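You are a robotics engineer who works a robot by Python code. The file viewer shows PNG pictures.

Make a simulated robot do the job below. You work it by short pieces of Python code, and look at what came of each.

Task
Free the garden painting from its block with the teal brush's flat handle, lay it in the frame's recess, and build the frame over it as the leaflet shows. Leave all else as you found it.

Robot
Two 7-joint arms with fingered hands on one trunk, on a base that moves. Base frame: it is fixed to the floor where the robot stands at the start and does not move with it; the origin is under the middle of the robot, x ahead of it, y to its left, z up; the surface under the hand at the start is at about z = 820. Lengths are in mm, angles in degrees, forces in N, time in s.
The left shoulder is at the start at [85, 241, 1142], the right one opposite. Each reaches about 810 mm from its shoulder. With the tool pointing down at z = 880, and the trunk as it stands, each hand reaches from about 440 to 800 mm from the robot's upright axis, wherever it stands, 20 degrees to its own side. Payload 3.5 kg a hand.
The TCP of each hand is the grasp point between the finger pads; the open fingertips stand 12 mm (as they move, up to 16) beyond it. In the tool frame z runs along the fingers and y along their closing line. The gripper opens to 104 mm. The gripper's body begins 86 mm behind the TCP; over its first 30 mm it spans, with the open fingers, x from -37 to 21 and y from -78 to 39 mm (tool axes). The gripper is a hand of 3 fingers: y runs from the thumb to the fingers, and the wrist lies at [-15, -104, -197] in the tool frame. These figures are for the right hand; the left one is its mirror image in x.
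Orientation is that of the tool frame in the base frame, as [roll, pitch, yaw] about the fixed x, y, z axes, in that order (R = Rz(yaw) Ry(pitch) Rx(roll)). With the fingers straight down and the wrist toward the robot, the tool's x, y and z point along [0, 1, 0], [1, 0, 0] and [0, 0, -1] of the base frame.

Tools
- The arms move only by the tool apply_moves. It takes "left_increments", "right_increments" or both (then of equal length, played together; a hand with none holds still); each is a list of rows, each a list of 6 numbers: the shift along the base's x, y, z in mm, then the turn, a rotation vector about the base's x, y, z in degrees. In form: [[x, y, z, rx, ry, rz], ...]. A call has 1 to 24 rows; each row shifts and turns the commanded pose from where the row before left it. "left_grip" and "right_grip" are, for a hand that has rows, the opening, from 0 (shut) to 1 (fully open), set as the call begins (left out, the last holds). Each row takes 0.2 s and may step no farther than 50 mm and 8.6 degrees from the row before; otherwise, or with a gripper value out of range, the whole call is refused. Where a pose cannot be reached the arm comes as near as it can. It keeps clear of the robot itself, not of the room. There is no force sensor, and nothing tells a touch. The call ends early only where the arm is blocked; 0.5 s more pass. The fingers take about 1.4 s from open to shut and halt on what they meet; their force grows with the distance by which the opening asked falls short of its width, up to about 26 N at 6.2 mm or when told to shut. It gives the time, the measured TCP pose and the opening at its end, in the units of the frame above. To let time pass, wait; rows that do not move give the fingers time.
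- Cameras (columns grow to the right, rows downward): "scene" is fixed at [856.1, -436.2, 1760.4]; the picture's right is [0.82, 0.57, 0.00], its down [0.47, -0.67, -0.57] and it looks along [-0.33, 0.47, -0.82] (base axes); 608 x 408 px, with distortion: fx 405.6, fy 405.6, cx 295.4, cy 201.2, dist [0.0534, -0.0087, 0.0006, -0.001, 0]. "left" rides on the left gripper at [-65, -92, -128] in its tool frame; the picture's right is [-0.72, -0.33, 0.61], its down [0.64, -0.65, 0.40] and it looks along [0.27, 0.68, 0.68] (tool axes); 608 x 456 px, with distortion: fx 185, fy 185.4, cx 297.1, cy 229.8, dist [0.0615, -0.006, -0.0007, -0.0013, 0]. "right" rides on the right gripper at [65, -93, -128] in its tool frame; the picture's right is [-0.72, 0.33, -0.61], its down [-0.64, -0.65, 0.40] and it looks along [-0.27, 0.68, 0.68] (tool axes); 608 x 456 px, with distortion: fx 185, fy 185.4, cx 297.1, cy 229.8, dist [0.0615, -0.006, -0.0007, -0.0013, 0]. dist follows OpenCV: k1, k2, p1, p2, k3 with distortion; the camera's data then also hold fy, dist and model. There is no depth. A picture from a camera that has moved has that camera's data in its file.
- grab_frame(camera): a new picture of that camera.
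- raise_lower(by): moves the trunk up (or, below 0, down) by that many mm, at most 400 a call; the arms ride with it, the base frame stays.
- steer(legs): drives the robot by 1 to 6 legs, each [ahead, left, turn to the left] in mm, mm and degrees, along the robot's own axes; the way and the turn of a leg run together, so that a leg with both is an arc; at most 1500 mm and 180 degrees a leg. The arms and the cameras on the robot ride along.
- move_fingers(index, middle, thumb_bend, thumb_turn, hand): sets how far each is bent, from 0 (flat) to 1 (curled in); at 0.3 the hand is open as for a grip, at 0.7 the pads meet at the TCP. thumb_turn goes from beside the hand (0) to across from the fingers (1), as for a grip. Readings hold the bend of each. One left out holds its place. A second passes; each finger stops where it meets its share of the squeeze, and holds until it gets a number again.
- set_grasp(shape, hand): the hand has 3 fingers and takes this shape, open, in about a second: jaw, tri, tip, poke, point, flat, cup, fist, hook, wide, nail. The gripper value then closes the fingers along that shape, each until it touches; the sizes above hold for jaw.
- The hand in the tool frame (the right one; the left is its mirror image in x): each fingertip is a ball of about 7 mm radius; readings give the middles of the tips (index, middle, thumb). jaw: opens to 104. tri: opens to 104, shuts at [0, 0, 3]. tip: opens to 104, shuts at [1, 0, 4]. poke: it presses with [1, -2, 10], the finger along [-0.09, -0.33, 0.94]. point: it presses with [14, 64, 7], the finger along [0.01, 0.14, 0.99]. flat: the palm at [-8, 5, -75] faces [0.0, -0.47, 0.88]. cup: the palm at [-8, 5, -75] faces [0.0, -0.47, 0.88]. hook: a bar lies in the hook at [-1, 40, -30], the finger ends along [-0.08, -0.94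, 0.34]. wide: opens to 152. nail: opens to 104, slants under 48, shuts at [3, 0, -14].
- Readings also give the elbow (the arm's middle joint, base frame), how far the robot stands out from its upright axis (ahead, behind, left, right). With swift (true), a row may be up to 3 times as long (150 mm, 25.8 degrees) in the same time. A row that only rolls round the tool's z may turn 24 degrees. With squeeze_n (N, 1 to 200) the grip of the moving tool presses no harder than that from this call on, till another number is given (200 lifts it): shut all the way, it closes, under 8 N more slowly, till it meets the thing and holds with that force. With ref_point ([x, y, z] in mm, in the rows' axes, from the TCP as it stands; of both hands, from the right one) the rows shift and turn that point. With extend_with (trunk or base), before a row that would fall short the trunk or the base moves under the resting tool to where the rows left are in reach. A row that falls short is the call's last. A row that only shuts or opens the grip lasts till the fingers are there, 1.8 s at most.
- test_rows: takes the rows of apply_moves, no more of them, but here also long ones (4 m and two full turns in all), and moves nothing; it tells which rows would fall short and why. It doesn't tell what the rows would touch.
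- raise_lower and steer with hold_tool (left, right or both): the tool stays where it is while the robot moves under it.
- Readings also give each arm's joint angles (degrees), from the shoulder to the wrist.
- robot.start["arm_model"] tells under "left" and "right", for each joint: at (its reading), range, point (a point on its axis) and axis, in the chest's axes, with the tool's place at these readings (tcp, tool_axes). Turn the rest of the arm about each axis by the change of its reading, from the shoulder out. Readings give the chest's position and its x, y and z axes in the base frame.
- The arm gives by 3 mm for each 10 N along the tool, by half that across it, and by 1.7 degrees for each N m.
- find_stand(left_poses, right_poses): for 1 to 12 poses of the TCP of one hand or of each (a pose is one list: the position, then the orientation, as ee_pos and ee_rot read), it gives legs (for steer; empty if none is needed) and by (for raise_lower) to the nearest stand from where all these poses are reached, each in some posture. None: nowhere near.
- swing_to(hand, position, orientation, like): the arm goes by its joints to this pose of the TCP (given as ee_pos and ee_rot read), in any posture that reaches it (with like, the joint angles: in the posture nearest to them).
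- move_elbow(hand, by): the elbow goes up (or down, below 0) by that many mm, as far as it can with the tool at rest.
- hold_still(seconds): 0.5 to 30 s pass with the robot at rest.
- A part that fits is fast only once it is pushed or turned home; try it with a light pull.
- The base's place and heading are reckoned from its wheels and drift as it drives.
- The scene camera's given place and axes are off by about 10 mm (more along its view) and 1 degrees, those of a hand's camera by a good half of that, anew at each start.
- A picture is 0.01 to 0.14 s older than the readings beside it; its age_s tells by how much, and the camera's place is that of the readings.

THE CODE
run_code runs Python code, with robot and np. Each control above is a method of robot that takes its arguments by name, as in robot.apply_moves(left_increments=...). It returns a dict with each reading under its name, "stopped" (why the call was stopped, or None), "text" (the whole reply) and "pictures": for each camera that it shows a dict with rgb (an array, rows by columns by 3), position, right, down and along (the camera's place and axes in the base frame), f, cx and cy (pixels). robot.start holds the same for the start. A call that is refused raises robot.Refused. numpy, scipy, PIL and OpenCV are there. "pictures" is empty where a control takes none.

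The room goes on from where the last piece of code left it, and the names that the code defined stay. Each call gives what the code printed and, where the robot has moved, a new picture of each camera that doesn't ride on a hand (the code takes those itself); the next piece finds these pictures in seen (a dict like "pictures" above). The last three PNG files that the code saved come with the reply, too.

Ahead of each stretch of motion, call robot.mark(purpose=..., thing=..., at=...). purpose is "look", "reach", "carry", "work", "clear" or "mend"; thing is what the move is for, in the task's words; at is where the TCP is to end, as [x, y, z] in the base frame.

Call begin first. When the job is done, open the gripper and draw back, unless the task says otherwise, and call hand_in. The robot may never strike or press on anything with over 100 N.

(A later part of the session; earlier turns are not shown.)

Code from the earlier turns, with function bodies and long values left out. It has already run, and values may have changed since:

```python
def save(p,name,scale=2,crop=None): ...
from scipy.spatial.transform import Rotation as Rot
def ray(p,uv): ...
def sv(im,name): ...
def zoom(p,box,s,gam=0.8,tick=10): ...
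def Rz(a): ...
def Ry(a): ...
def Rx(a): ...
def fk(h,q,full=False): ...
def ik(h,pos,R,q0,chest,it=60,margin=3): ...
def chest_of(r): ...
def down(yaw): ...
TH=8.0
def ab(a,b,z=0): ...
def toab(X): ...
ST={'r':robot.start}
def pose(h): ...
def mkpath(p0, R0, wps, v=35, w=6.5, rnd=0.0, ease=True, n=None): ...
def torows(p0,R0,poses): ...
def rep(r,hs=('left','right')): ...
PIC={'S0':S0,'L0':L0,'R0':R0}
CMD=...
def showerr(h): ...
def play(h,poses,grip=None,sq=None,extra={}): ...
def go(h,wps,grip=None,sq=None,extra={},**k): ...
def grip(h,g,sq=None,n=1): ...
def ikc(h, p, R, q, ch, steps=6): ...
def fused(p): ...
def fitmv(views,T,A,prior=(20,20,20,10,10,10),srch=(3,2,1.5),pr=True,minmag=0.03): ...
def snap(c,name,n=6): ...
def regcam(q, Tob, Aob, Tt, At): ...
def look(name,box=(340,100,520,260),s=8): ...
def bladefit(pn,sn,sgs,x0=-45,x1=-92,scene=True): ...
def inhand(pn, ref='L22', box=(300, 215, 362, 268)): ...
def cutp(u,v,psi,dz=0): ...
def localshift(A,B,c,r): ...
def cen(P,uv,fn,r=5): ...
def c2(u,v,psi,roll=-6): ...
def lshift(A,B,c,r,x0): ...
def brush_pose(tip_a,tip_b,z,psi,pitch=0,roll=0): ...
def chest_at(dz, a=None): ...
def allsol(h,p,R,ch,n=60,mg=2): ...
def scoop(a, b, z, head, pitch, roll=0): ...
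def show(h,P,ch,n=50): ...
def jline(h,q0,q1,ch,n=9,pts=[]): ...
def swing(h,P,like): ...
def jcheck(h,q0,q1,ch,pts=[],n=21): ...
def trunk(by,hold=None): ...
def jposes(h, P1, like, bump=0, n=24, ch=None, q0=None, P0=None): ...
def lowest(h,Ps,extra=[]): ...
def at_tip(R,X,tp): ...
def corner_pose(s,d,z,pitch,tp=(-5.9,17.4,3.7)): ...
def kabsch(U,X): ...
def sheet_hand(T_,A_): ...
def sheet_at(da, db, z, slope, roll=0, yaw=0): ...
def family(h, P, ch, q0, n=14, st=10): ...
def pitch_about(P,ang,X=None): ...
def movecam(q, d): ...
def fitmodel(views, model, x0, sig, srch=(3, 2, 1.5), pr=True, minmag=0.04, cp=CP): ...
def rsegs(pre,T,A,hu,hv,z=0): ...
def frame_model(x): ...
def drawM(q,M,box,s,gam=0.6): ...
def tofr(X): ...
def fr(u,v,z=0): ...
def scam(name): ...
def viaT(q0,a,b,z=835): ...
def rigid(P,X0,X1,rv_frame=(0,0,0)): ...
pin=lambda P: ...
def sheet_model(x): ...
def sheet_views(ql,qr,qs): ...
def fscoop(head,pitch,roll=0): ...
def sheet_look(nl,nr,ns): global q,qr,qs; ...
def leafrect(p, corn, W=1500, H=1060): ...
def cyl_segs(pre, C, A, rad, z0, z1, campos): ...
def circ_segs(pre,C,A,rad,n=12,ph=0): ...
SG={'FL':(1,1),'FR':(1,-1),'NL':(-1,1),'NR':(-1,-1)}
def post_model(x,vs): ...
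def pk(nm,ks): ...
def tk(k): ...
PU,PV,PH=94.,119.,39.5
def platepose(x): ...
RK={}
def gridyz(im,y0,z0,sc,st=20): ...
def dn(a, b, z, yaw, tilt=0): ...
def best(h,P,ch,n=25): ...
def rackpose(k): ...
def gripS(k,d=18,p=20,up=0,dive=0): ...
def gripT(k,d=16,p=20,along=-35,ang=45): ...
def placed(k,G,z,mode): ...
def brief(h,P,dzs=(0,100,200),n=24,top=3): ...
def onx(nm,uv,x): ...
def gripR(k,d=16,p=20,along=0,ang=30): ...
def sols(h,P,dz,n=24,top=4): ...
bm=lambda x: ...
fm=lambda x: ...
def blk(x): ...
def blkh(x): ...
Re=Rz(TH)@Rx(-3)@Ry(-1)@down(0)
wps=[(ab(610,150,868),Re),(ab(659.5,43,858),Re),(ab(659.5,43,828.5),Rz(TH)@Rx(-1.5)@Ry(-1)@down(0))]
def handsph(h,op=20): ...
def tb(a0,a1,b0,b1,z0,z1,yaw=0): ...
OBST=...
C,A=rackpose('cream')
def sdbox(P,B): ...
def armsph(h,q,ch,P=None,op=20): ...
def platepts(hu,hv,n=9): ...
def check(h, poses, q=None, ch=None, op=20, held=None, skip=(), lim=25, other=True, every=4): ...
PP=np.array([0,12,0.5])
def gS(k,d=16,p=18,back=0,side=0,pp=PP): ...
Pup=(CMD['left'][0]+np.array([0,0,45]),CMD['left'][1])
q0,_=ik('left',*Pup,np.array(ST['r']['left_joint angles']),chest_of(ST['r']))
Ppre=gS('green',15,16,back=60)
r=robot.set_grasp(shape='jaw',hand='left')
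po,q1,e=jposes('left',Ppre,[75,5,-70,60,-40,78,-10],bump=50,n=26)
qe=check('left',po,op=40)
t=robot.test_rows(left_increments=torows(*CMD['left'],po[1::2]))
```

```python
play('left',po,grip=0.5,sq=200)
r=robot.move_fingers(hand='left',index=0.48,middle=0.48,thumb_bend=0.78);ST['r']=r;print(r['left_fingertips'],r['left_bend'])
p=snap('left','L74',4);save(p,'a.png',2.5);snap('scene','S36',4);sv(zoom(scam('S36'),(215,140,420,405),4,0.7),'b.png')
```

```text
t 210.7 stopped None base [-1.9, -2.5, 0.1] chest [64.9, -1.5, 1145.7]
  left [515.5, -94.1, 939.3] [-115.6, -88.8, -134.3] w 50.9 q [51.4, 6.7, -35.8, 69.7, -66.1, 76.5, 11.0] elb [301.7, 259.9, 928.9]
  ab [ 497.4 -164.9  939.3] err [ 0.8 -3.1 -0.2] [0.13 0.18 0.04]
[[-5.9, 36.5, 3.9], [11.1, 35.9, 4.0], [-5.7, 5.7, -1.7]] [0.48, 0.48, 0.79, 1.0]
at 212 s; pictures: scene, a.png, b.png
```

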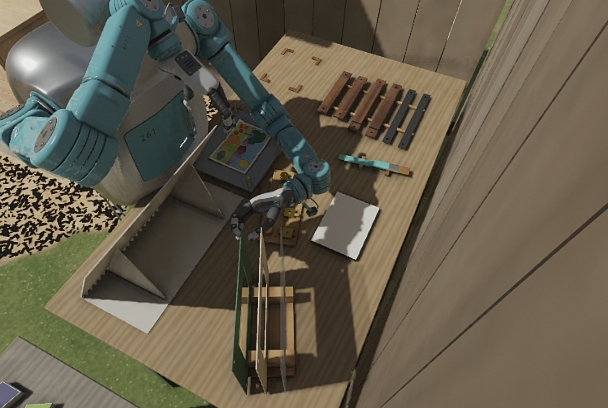

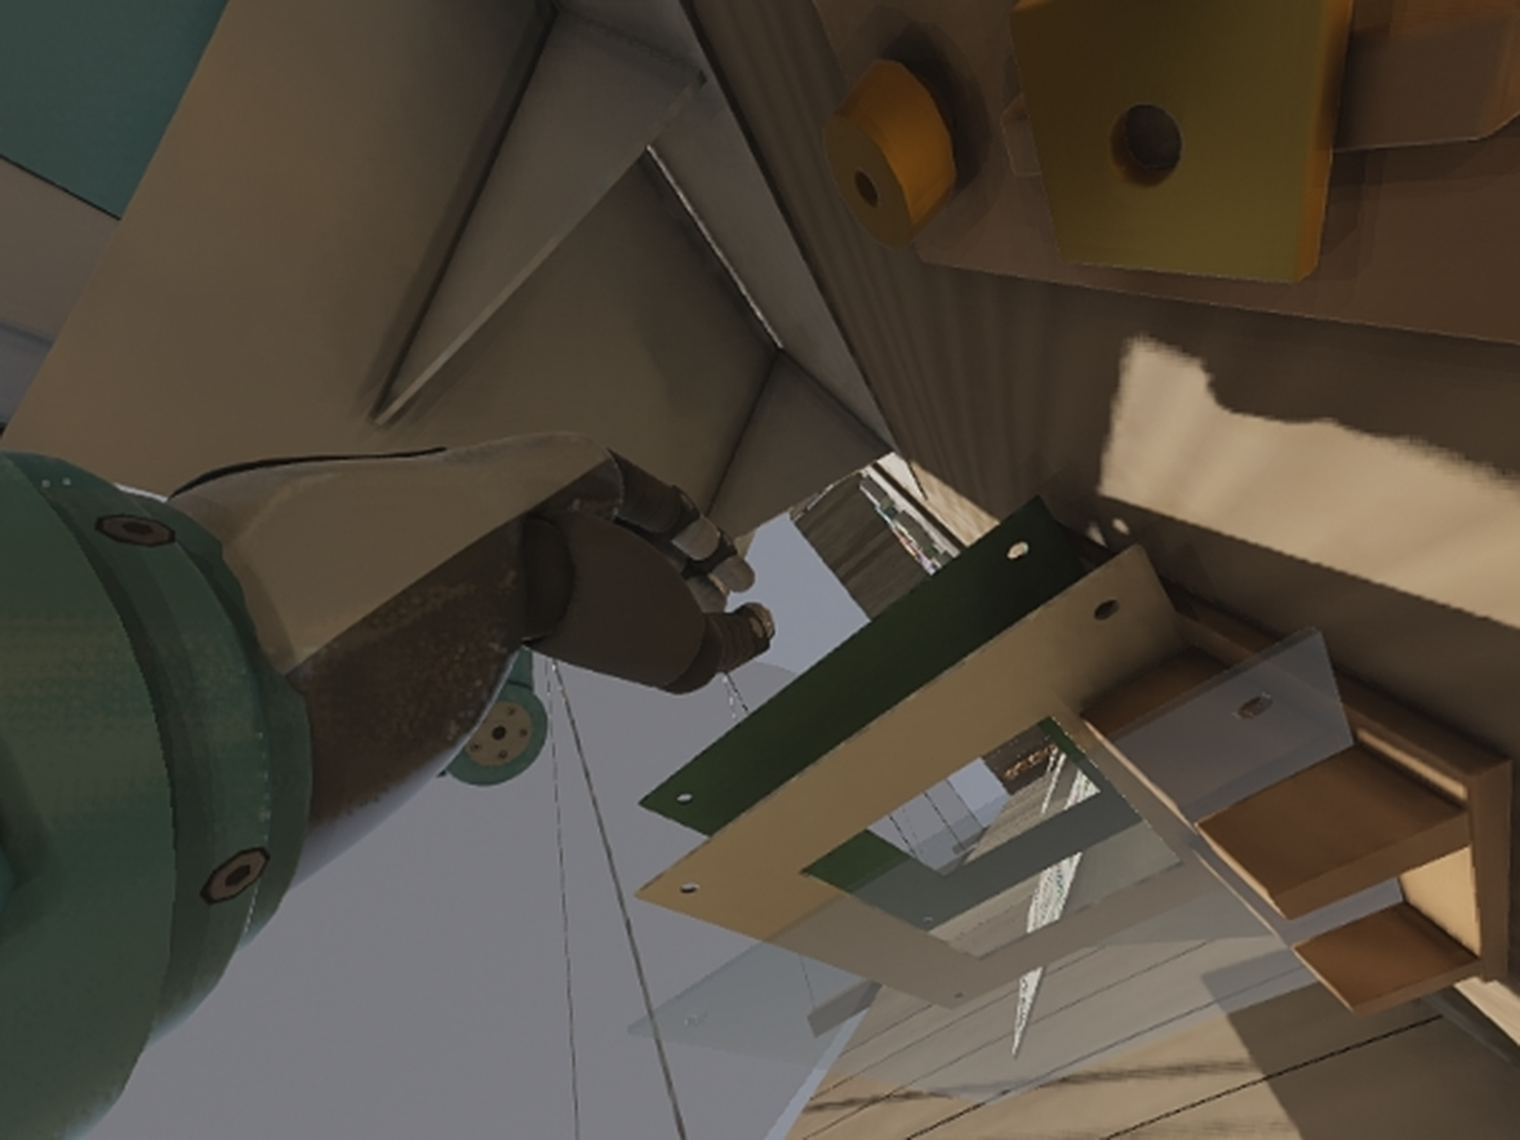

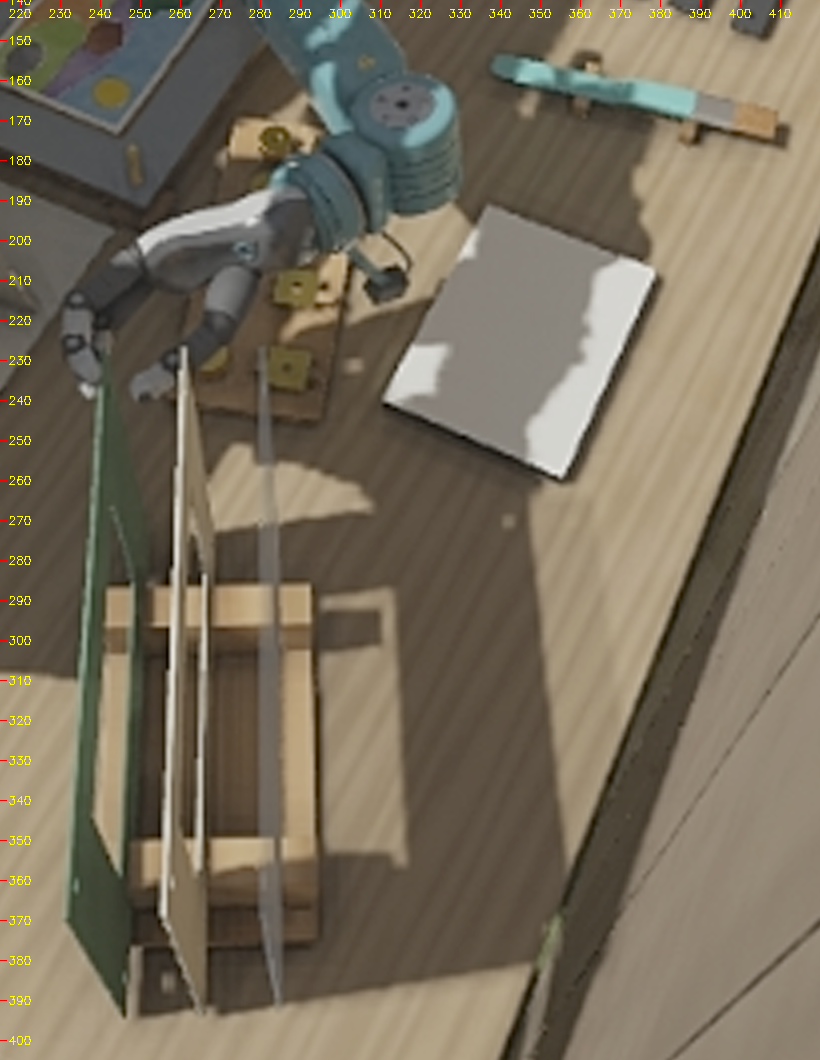

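```python
ql=fused(PIC['L74']);s=scam('S36')
def plate_segs(pre,C,A,win=None,off=0,hole=3.75):
    # A columns: long, normal, up
    c=lambda l,u:C+A@np.array([l,off,u]);M={}
    for nm,(hl,hu) in (('',(135,110)),)+((('w',win),) if win is not None else ()):
        M[pre+nm+'n']=(c(-hl,-hu),c(-hl,hu));M[pre+nm+'f']=(c(hl,-hu),c(hl,hu));M[pre+nm+'b']=(c(-hl,-hu),c(hl,-hu));M[pre+nm+'t']=(c(-hl,hu),c(hl,hu))
    for k,(l,u) in {'nb':(-119,-94),'nt':(-119,94),'fb':(119,-94),'ft':(119,94)}.items(): M.update(circ_segs(pre+'h'+k,c(l,u),A[:,[0,2,1]],hole,8))
    return M
M={}
for k in RK: M.update(plate_segs(k,*rackpose(k),win=(88,63) if k!='pane' else None,off=1.5))
sv(drawM(ql,M,(240,185,560,450),4.8),'a.png')
sv(np.hstack([zoom(ql,(392,192,422,232),14,0.5),zoom(ql,(427,213,467,253),14,0.5),zoom(ql,(245,312,290,362),11.2,0.5)]),'b.png')
```

```text
at 212 s; pictures: a.png, b.png
```

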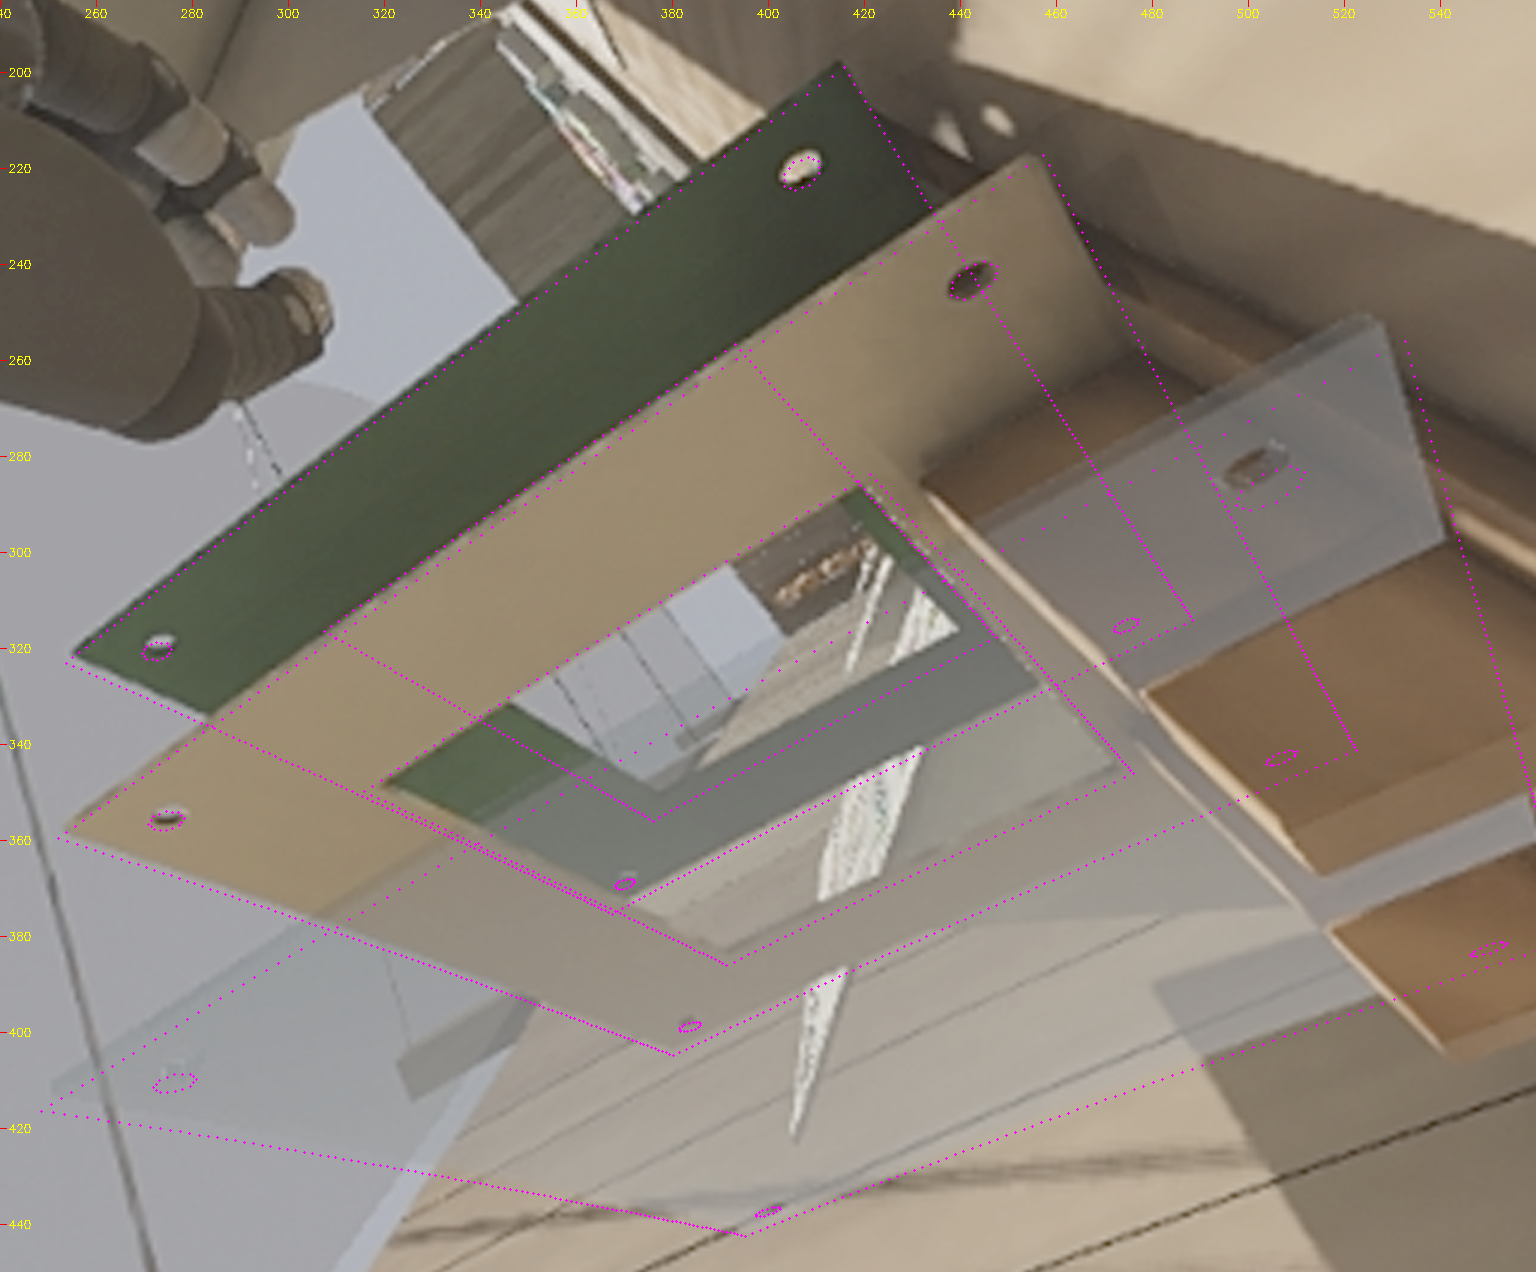

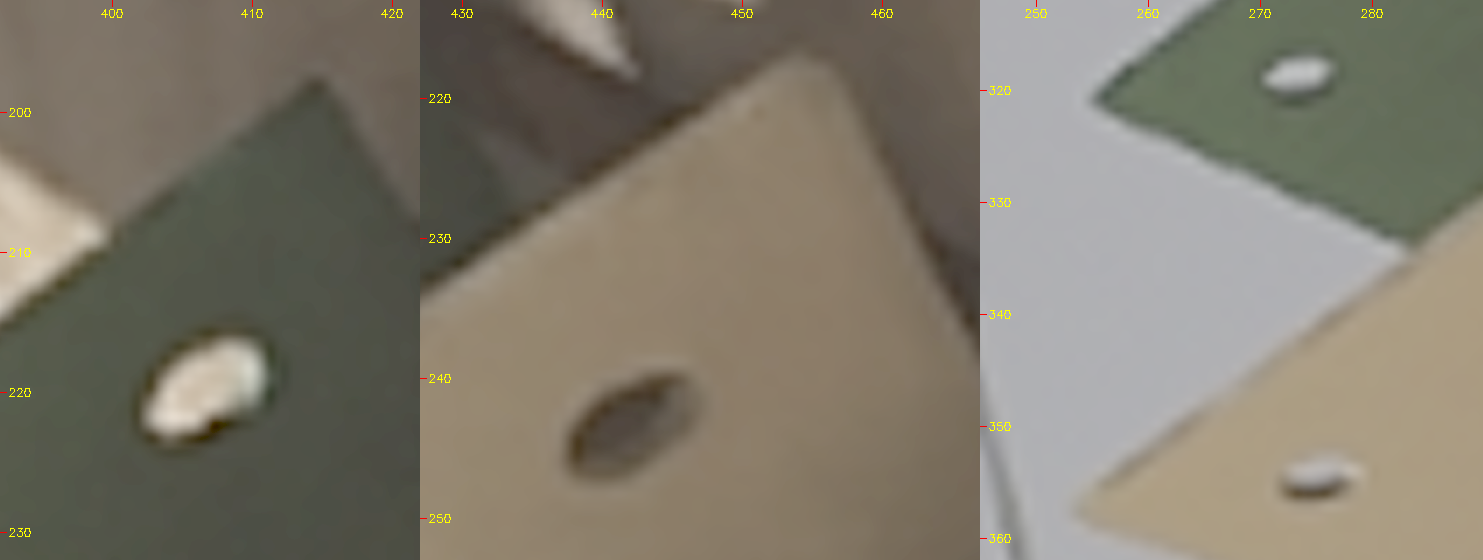

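```python
def rk_model(x):
    M={}
    for i,k in enumerate(('green','cream','pane')):
        y=x[5*i:5*i+5];T,A=platepose(y);C=T+A[:,0]*135+A[:,2]*110;t=x[15] if i<2 else x[16]
        M.update(plate_segs(k,C,A,win=(x[17],x[18]) if i==1 else None,off=t/2,hole=x[19]))
        M.update(plate_segs(k+'N',C,A,off=-t/2))
    return M
hk=lambda k,c:[k+'h'+c+str(i) for i in range(8)]
vl=[('greenNn',0.02,0.98),('greent',0.02,0.15),('greenb',0.02,0.1),('creamNn',0.02,0.98),('creamt',0.02,0.3),('creamb',0.01,0.1),('creamwn',0.05,0.95),('creamwt',0.05,0.3),('creamwf',0.5,0.95),('paneNn',0.02,0.25),('panen',0.02,0.25),('paneNn',0.8,0.98),('paneb',0.01,0.12),('panet',0.02,0.3)]+hk('green','nb')+hk('green','nt')+hk('cream','nb')
vs_=[('greenNt',0.15,0.95),('greenf',0.05,0.95),('creamNt',0.15,0.95),('creamf',0.05,0.95),('paneNt',0.3,0.95),('paneb',0.2,0.9)]
x0=np.r_[RK['green'],RK['cream'],RK['pane'],2,2.5,86,61,3.8];x0[10:12]+=[-2.5,0];x0[1]-=0.0
xr,cs=fitmodel([(ql,vl,4,0.4),(s,vs_,6,0.3)],rk_model,x0,[3,3,1,0.5,0.5]*3+[0.5,0.7,3,3,0.3],srch=(4,3,2,1.2),minmag=0.025)
sv(drawM(cs[0],{k:v for k,v in rk_model(xr).items() if 'N' not in k or k.endswith('Nn')},(240,185,560,450),4.8),'a.png')
```

```text
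x [507.85, -204.62, 828.5, -61.86, 1.19, 543.61, -185.22, 828.82, -62.32, 1.34, 578.91, -166.69, 828.83, -62.17, 1.35, 1.65, 2.09, 85.41, 59.4, 3.73]
sd [0.75, 0.83, 0.52, 0.15, 0.14, 0.69, 0.83, 0.5, 0.11, 0.12, 0.67, 0.96, 0.52, 0.16, 0.11, 0.23, 0.18, 0.36, 0.49, 0.15]
    left [0.04, 0.08, 0.33, 0.02, -0.03, 0.1] [-0.02, -0.02, -0.04, 0.03, -0.09, -0.06, -0.02, 0.06, -0.21, -0.04, -0.07, 0.26, 0.04, 0.14, -0.89, -0.52, -0.08, -0.25, -0.3, -0.09, 0.03, -0.62, -1.02, -0.83, 0.12, 0.03, 0.01, 0.0, -0.89, 0.26, 0.01, -0.07, 0.17, 0.17, 0.51, 0.14, 0.22]
    scene [-1.07, 0.85, 0.28, 0.02, 0.07, -0.05] [0.19, 0.04, -0.14, -0.06, -0.05, 0.47]
at 212 s; pictures: a.png
```

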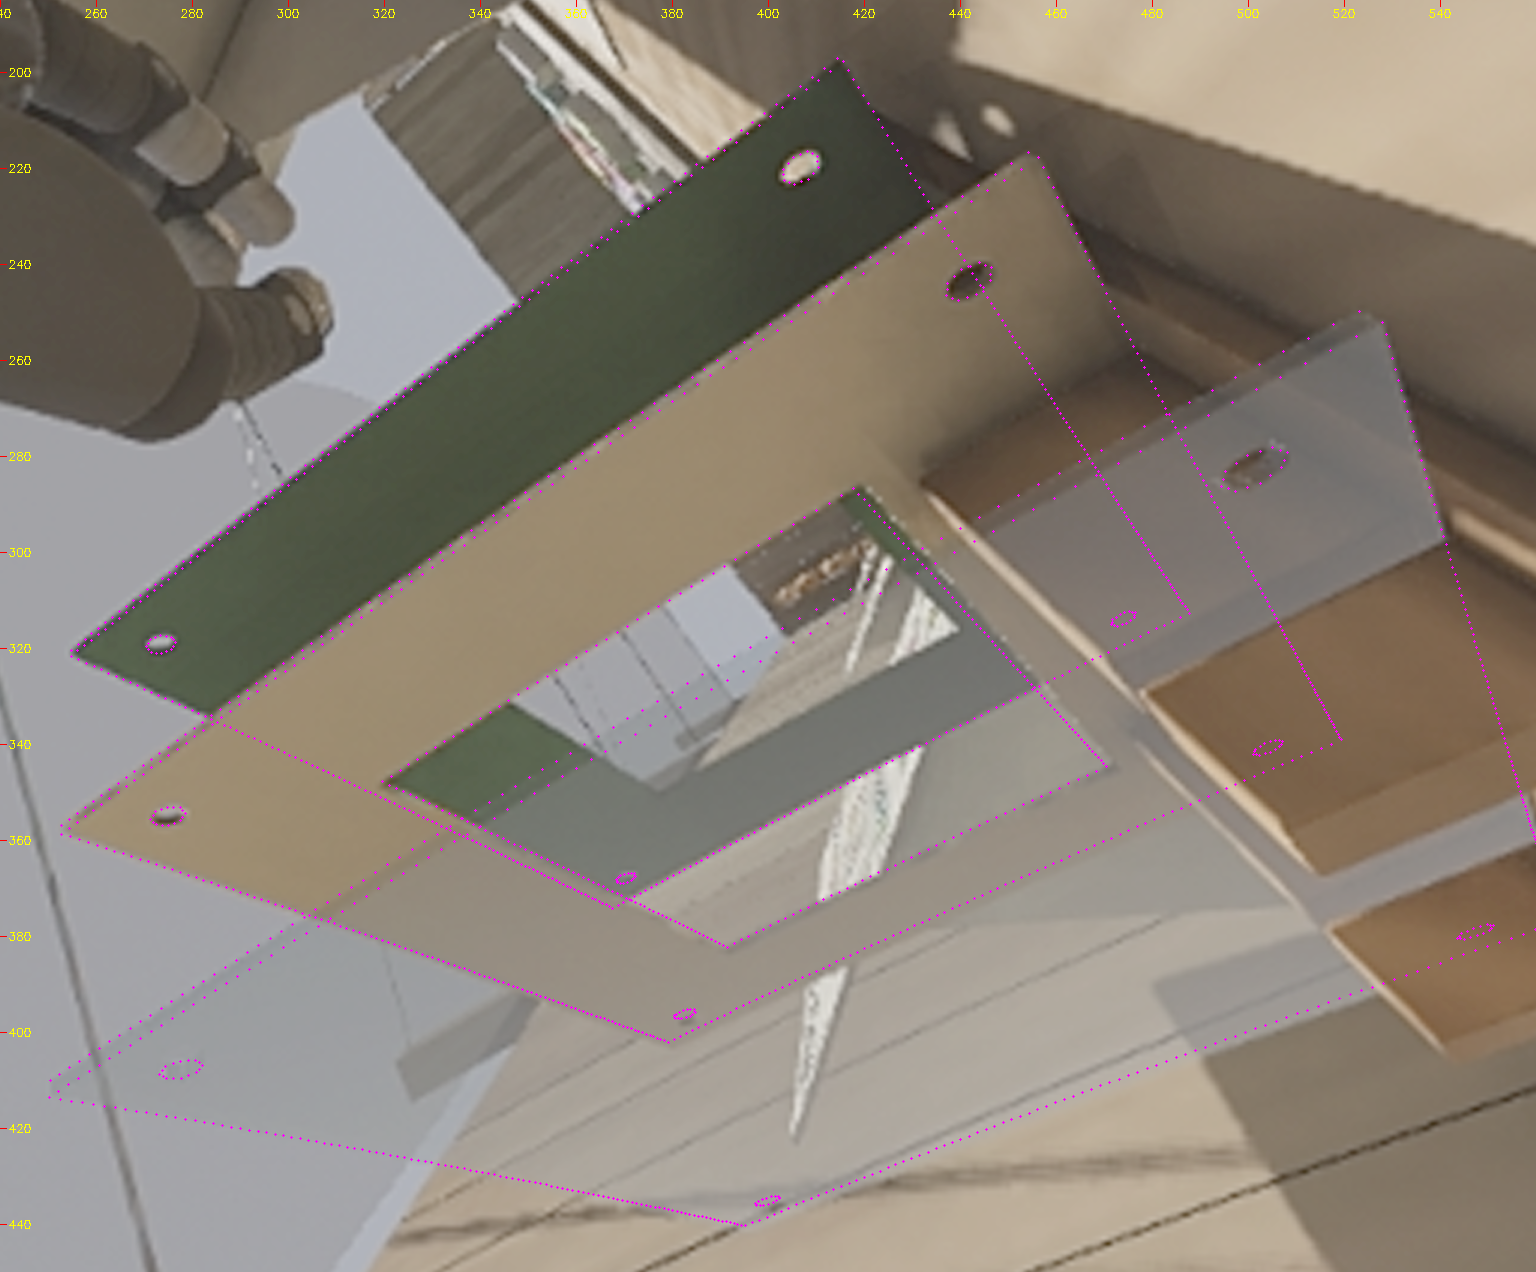

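```python
for i,k in enumerate(('green','cream','pane')): RK[k]=xr[5*i:5*i+5];C,A=rackpose(k);OBST[k]=(C,A,np.array([135,1,110]))
r=robot.move_elbow(hand='left',by=90);rep(r,('left',));showerr('left')
PPs=np.array([0,-1,2.])
G=gS('green',17,4,pp=PPs);Gb=gS('green',17,4,back=30,pp=PPs)
wps=[Gb,G];po=mkpath(*CMD['left'],wps,v=14,w=4,rnd=0.5)
check('left',po,op=16,skip=('green',))
t=robot.test_rows(left_increments=torows(*CMD['left'],po));print(t['text'])
```

```text
t 213.3 stopped None base [-1.9, -2.5, 0.1] chest [64.6, -0.1, 1145.2]
  left [515.7, -94.1, 938.8] [-111.0, -88.9, -138.9] w 14.3 q [75.0, 20.5, -83.5, 70.0, -15.9, 57.1, -12.5] elb [347.5, 320.8, 1018.2]
  ab [ 497.6 -165.   938.8] err [ 1.  -3.1 -0.7] [-0.    0.21  0.04]
   0 [ 497 -166  939] [ 72  21 -79  72 -21  55 -10] 0.0
   4 [ 504 -204  938] [ 70  18 -79  77 -23  38  -9] 0.0
   6 [ 512 -219  938] [ 72  15 -80  72 -20  39 -11] 0.0
  clearances {'tray': (7.8, 6, 'h18'), 'cream': (8.0, 6, 'h8')}
every row is in reach
left fingertips at the last pose, as now bent (base frame): [[510.0, -170.0, 931.0], [510.0, -170.0, 948.0], [531.0, -148.0, 933.0]]
at 213 s; pictures: scene
```

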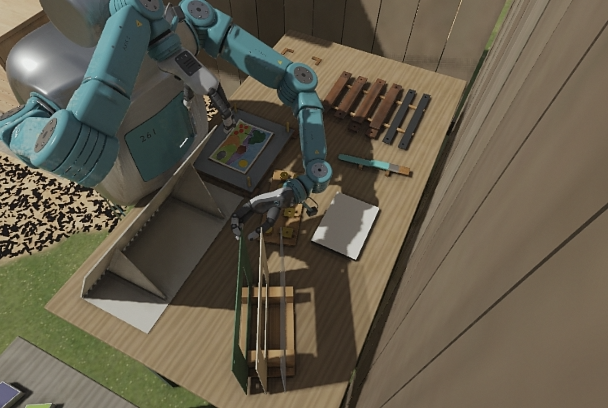

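```python
E=pose('left')[0]-CMD['left'][0];print(E)
wps=[(Gb[0]-E,Gb[1]),(G[0]-E,G[1])]
go('left',wps,v=11,w=3,rnd=0.5,grip=0.16,sq=200)
p=snap('left','L75',3);print(ST['r']['left_fingertips']);C,A=rackpose('green');T,Ah=fused(p)['TA']
print('TCP in mat',np.round((T-C)@A,1))
sv(zoom(fused(p),(220,150,440,360),5,0.55),'a.png')
```

```text
[ 1.40184655 -2.94425149 -0.65920975]
t 215.4 stopped None base [-1.9, -2.5, 0.1] chest [64.5, -0.2, 1145.3]
  left [535.3, -143.1, 937.5] [-86.7, -89.0, -151.0] w 16.6 q [72.2, 15.9, -81.8, 73.5, -17.2, 37.9, -12.5] elb [349.9, 296.3, 1005.0]
  ab [ 510.2 -216.2  937.5] err [-1.  -0.  -1.6] [-0.21  0.11  0.16]
[[-5.6, 14.7, 3.6], [11.1, 16.3, 4.4], [-0.3, -16.5, 2.7]]
TCP in mat [-123.    -0.7   -0.8]
at 215 s; pictures: scene, a.png
```

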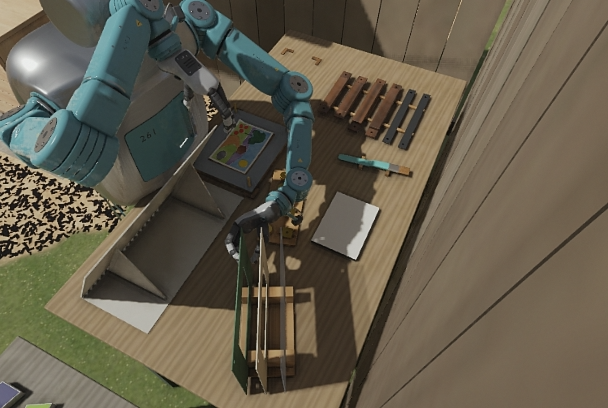

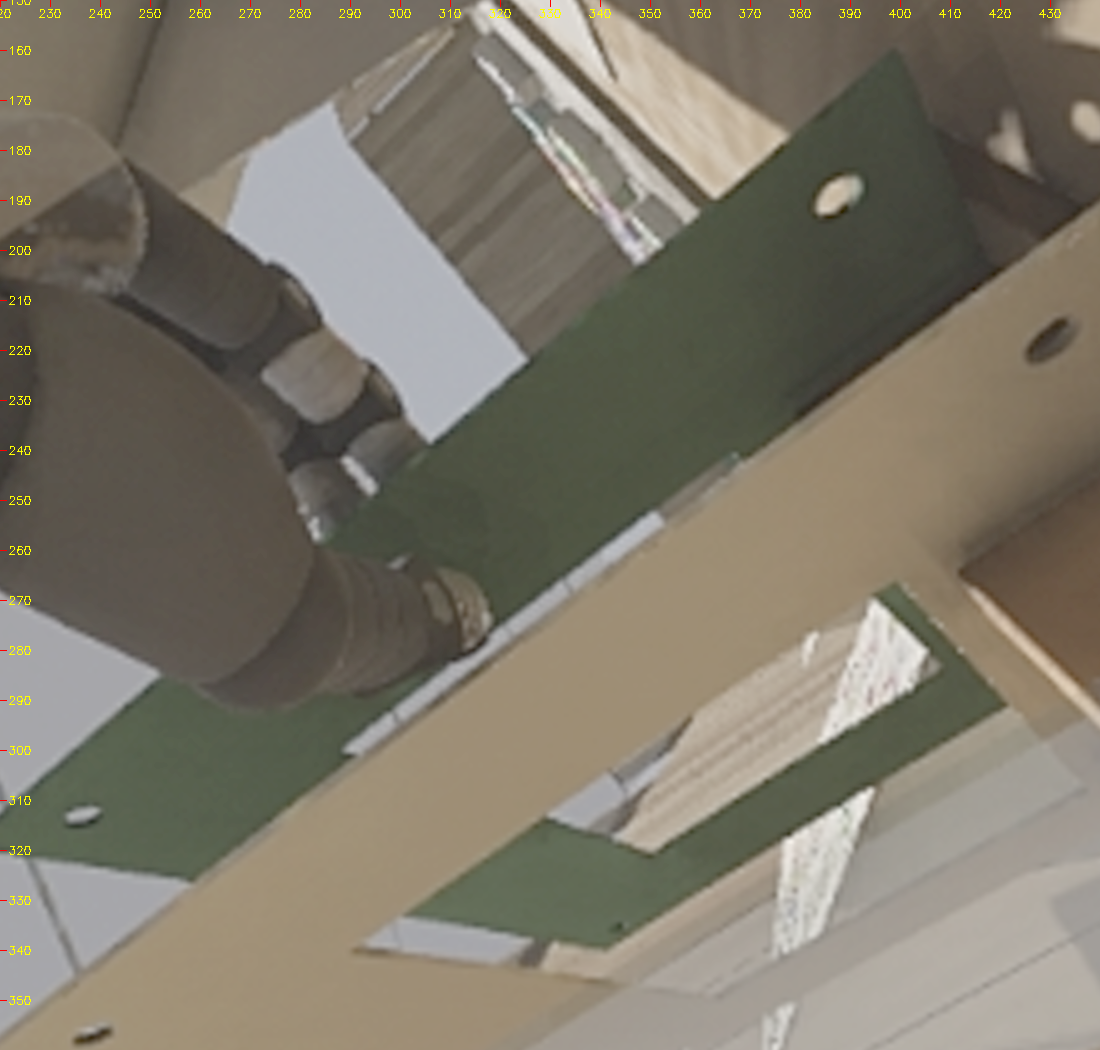

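```python
go('left',[(CMD['left'][0]+A[:,0]*4,CMD['left'][1])])
grip('left',0.0,200)
p=snap('left','L76',3)
robot.mark(purpose='carry',thing='green mat',at=[float(x) for x in fr(0,119,37)])
go('left',[(CMD['left'][0]+A[:,2]*62,CMD['left'][1])],v=14)
print(ST['r']['left_fingertips'])
p=snap('left','L77',3);snap('scene','S37',3)
sv(np.hstack([zoom(fused(PIC[n]),(200,140,440,360),3.2,0.55) for n in ('L76','L77')]),'a.png');sv(zoom(scam('S37'),(200,160,340,405),4,0.7),'b.png')
```

```text
t 215.9 stopped None base [-1.9, -2.5, 0.1] chest [64.6, -0.3, 1145.3]
  left [538.6, -148.0, 937.3] [-91.7, -89.0, -146.1] w 16.6 q [72.3, 15.1, -81.8, 72.4, -17.2, 38.2, -12.5] elb [350.9, 293.0, 1005.3]
  ab [ 512.8 -221.5  937.3] err [-0.3 -1.8 -1.8] [-0.13  0.15  0.06]
t 217.3 stopped None base [-1.9, -2.5, 0.1] chest [64.5, -0.1, 1145.3]
  left [538.7, -147.6, 937.6] [-88.2, -88.9, -149.5] w 0.1 q [72.3, 15.1, -81.8, 72.4, -17.2, 38.2, -12.5] elb [350.9, 293.0, 1005.3]
  ab [ 512.9 -221.1  937.6] err [-0.1 -1.4 -1.5] [-0.14  0.03  0.16]
  tips [[-6.6, 5.5, 2.7], [10.7, 6.5, 3.3], [-0.1, -4.6, 3.0]] bend [0.71, 0.7, 0.7, 1.0]
t 219.0 stopped None base [-1.9, -2.5, 0.1] chest [64.6, -0.1, 1145.3]
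  left [537.1, -147.6, 1000.4] [-102.9, -88.9, -134.8] w 0.1 q [79.6, 17.7, -82.6, 80.0, -16.9, 33.4, -4.4] elb [367.1, 303.9, 1040.2]
  ab [ 511.3 -220.9 1000.4] err [-0.6 -0.6 -0.7] [0.1  0.17 0.16]
[[-6.6, 5.5, 2.7], [9.6, 6.3, 4.2], [-0.1, -4.6, 3.0]]
at 219 s; pictures: scene, a.png, b.png
```

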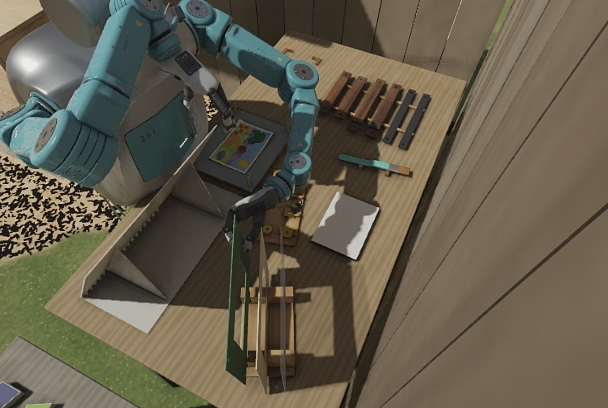

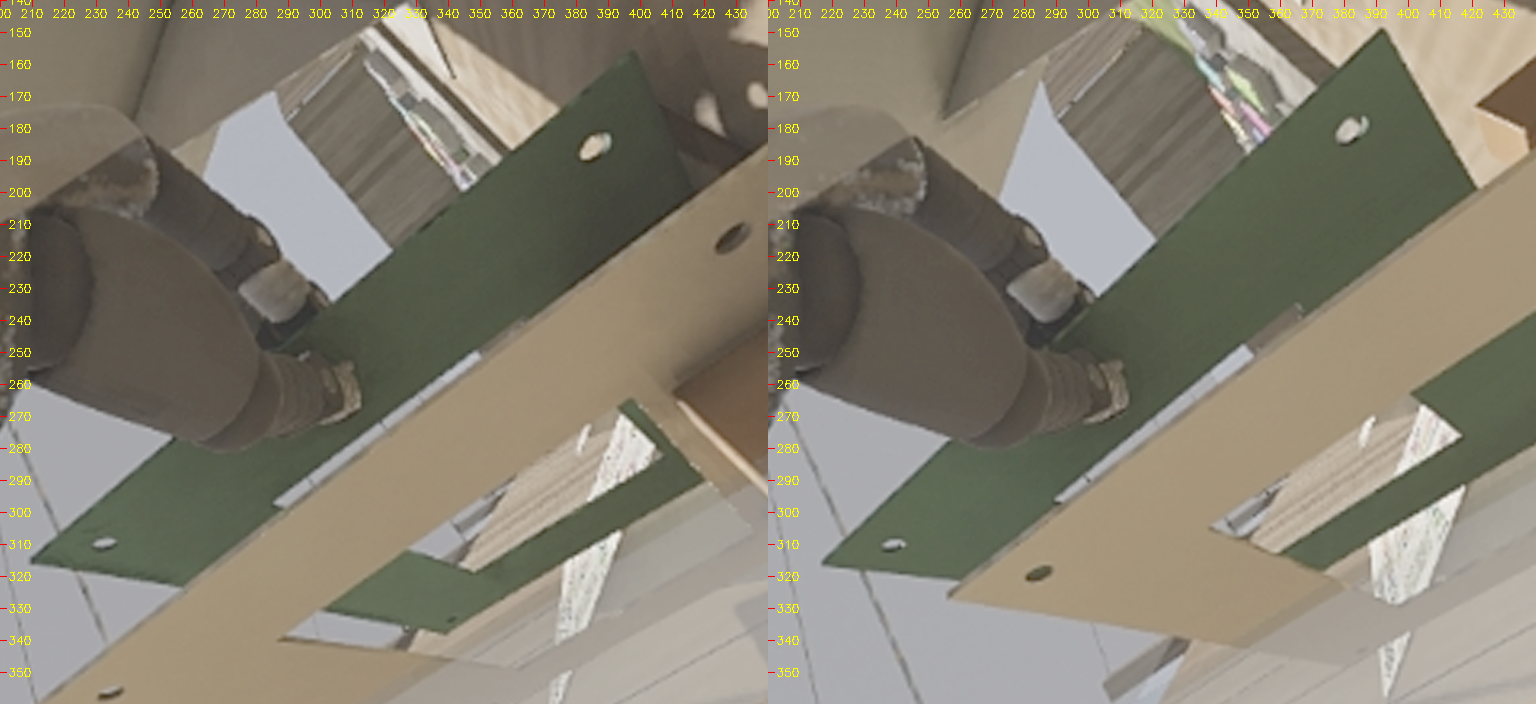

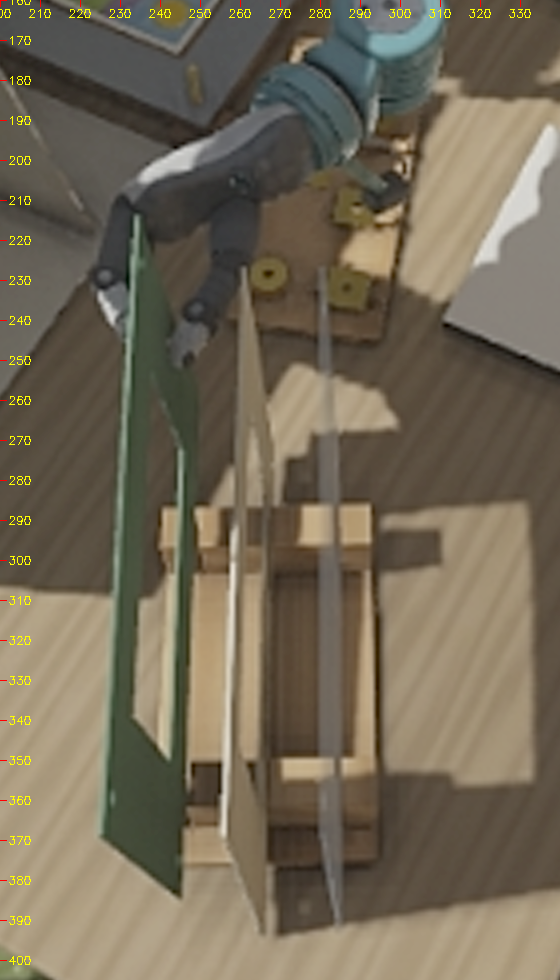

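```python
def onplane(q,uv,C,n):
    d=ray(q,uv)[0];o=np.array(q['position']);return o+d*((C-o)@n)/(d@n)
C,A=rackpose('cream');X=onplane(fused(PIC['L74']),(431.5,285.5),C+A[:,1]*2,A[:,1]);print('bar top',np.round((X-C)@A,1),X[2])
# plate pose in the tool frame: x = centre (3), rotation vector (deg) on a nominal
A0S=np.array([[0,0,1],[0,-1,0],[1,0,0.]]).T  # columns long, normal(thumb side), up in the left tool frame
def inhand_pose(x,TA):
    T,Ah=TA;R=Rot.from_rotvec(np.radians(x[3:6])).as_matrix()@A0S
    return T+Ah@(x[:3]+R[:,0]*120),Ah@R   # x[:3]: point 15 mm inside the held edge, on its middle line
def held_model(x,TA,win,t=1.6):
    C,A=inhand_pose(x,TA);return {**plate_segs('',C,A,win=win,off=t/2),**plate_segs('N',C,A,win=win,off=-t/2)}
ql=fused(PIC['L77']);s=scam('S37')
C,A=rackpose('green');T,Ah=fused(PIC['L76'])['TA'];x0=np.r_[Ah.T@(C-A[:,0]*120-T),np.degrees(Rot.from_matrix(Ah.T@A@A0S.T).as_rotvec())];print('at the grasp',np.round(x0,1))
vl=[('Nn',0.02,0.4),('Nn',0.78,0.98),('t',0.02,0.15),('b',0.02,0.15)]+hk('','nb')+hk('','nt')
vs_=[('Nt',0.2,0.95),('f',0.05,0.95),('b',0.02,0.2),('b',0.6,0.95)]
XH,cs=fitmodel([(ql,vl,4,0.4),(s,vs_,6,0.3)],lambda x:held_model(x,ql['TA'],(80,55)),x0,[2,2,2,3,3,3],srch=(7,4,2,1.2),cp={'left':(0.1,0.03),'scene':(1.5,0.1)})
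M=held_model(XH,ql['TA'],(80,55));M={k:v for k,v in M.items() if k[0]!='N'}
sv(np.hstack([drawM(cs[0],M,(200,140,450,360),4),drawM(cs[1],M,(210,195,270,415),4)]),'a.png')
C,A=inhand_pose(XH,ql['TA']);print([np.round(toab(C+A@np.array([l,0,-110]))) for l in (-135,135)])
```

```text
bar top [-79.    2.  -69.2] 869.6930932933426
at the grasp [ 0.5 -0.  -2.2  3.9 -0.1  0.1]
x [0.23, 2.02, -1.71, 3.97, -4.54, 1.09]
sd [0.25, 0.28, 0.32, 0.17, 0.15, 0.11]
    left [0.01, 0.0, -0.0, 0.0, 0.01, 0.0] [0.07, -0.16, -0.13, -0.07, -0.91, -0.63, 0.13, -0.1, -0.63, -0.26, 0.38, -0.42, -0.97, -0.94, -0.93, 0.08, 0.15, 0.08, 0.12, 0.42]
    scene [-1.0, -0.13, 0.44, -0.02, 0.0, 0.02] [0.09, 0.01, -0.1, -0.14]
[array([ 502., -197.,  892.]), array([ 630., -434.,  870.])]
at 219 s; pictures: a.png
```

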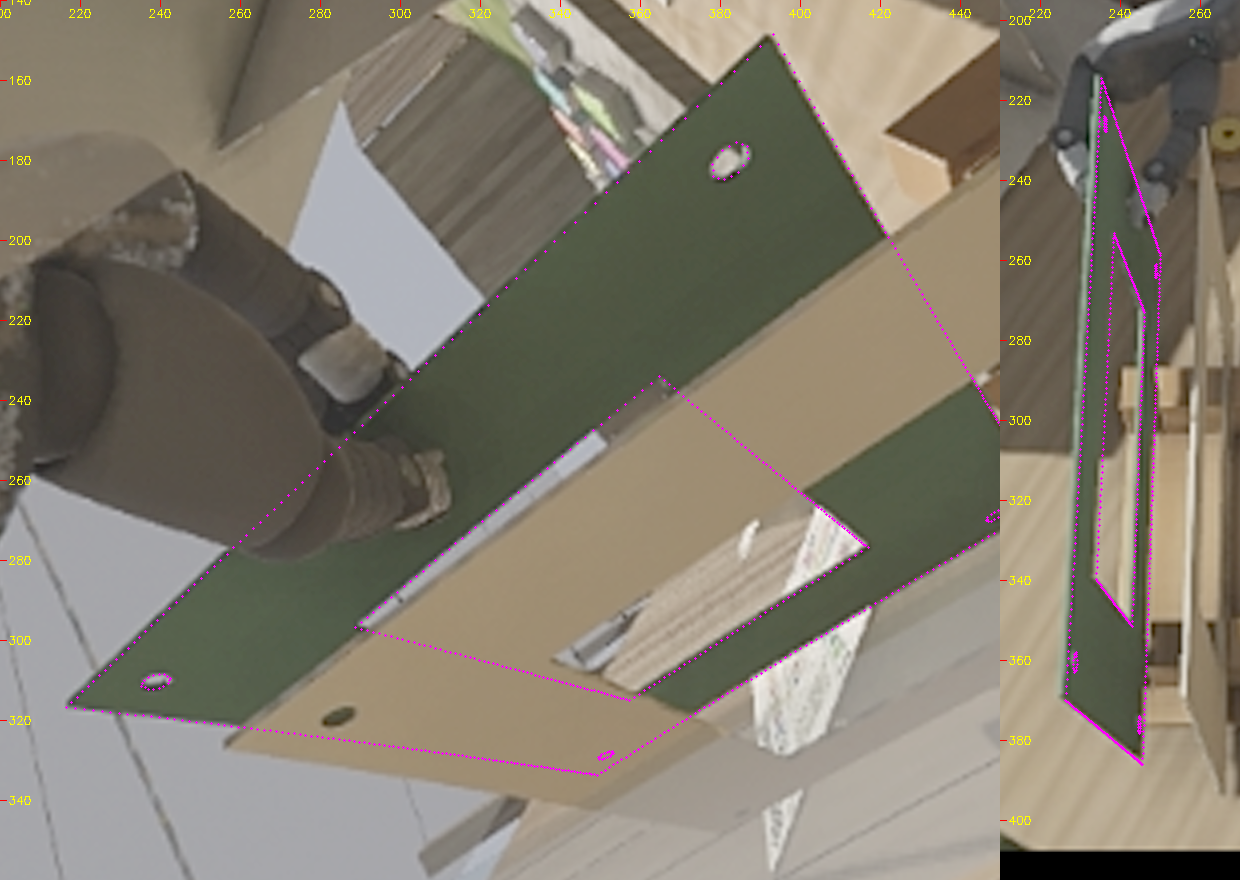

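```python
def matR(head,roll=90,pitch=0,yawin=0):
    # columns long, normal (thumb side), up; roll 0 = upright, 90 = flat; pitch>0 = far end down
    return Rz(TH+head)@Ry(pitch)@Rx(roll)
def hand_for(P,Rm,x):
    R=Rot.from_rotvec(np.radians(x[3:6])).as_matrix()@A0S;Ah=Rm@R.T;return P-Ah@x[:3],Ah
def heldpts(x):
    C,A=inhand_pose(x,(np.zeros(3),np.eye(3)));P=platepts(135,110);return C+P[:,:1]*A[:,0]+P[:,1:2]*A[:,2]
print(np.round(matR(-90)[:,1],2),np.round(toab(matR(-90)[:,2]),2))
XN=np.array([0,2,-1.7,4,-4.5,1.])
wps=[hand_for(ab(511,-216,1030),matR(-63,0,2),XN),hand_for(ab(498,-80,1035),matR(-80,0,2),XN),hand_for(ab(490,115,1015),matR(-90,18,0),XN),hand_for(ab(440,275,985),matR(-90,90,0),XN)]
po=mkpath(*CMD['left'],wps,v=36,w=7,rnd=1.2);print(len(po))
check('left',po,op=0,held=heldpts(XH),skip=('green',),every=3)
t=robot.test_rows(left_increments=torows(*CMD['left'],po));print(t['text'][:200])
```

```text
[0. 0. 1.] [-1.  0.  0.]
22
   0 [ 513 -218 1017] [ 79  18 -79  80 -19  36  -2] 0.0
   3 [ 505 -129 1033] [ 80  28 -77  80 -15  57  -3] 0.0
   6 [ 498  -23 1029] [ 83  39 -81  78 -12  78 -10] 0.0
   9 [ 493   82 1019] [ 92  49 -95  75  -9  94 -26] 0.0
   12 [ 481  146 1010] [  98   59 -100   80  -18   95  -42] 0.0
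   15 [ 466  192 1002] [ 98  71 -96  90 -30  89 -54] 0.001
   18 [451 238 993] [ 87  83 -82  99 -40  83 -69] 0.001
   21 [440 273 987] [ 68  93 -66 104 -40  74 -86] 0.0
  clearances {'cream': (9.1, 0, 'h8'), 'rack': (22.3, 0, 'held'), 'other arm': (48.5, 11, 'held', 'h0')}
every row is in reach
left fingertips at the last pose, as now bent (base frame): [[404.0, 328.0, 981.0], [387.0, 326.0, 980.0], [398.0, 327.0, 991.0]]
at 219 s; pictures: scene
```

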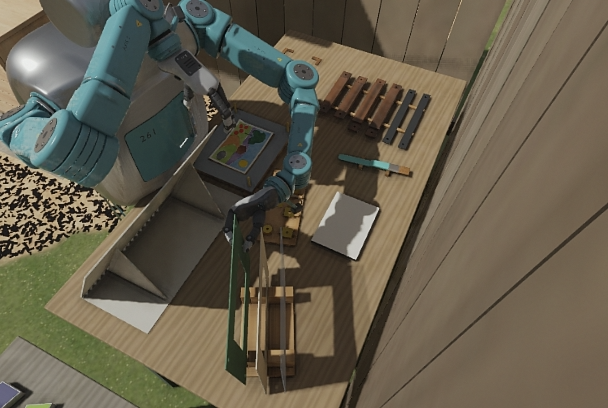

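```python
Pa=(CMD['left'][0]+np.array([0,0,14.]),CMD['left'][1])
po=[Pa]+mkpath(*Pa,wps,v=36,w=7,rnd=1.0);print(len(po))
play('left',po);print(ST['r']['left_fingertips'])
p=snap('left','L78',3);snap('scene','S38',3);save(p,'a.png',2.5)
```

```text
23
t 224.0 stopped None base [-1.9, -2.5, 0.1] chest [65.3, 0.5, 1145.8]
  left [396.8, 332.3, 987.3] [-94.2, -1.2, -176.5] w 0.1 q [74.1, 93.4, -71.8, 104.1, -41.1, 74.5, -85.7] elb [96.3, 543.5, 1147.1]
  ab [439.2 273.8 987.3] err [-0.7  0.7  0.4] [ 0.25  0.03 -0.04]
[[-7.1, 6.5, 3.8], [10.1, 6.8, 2.5], [-0.3, -4.7, 3.3]]
at 224 s; pictures: scene, a.png
```

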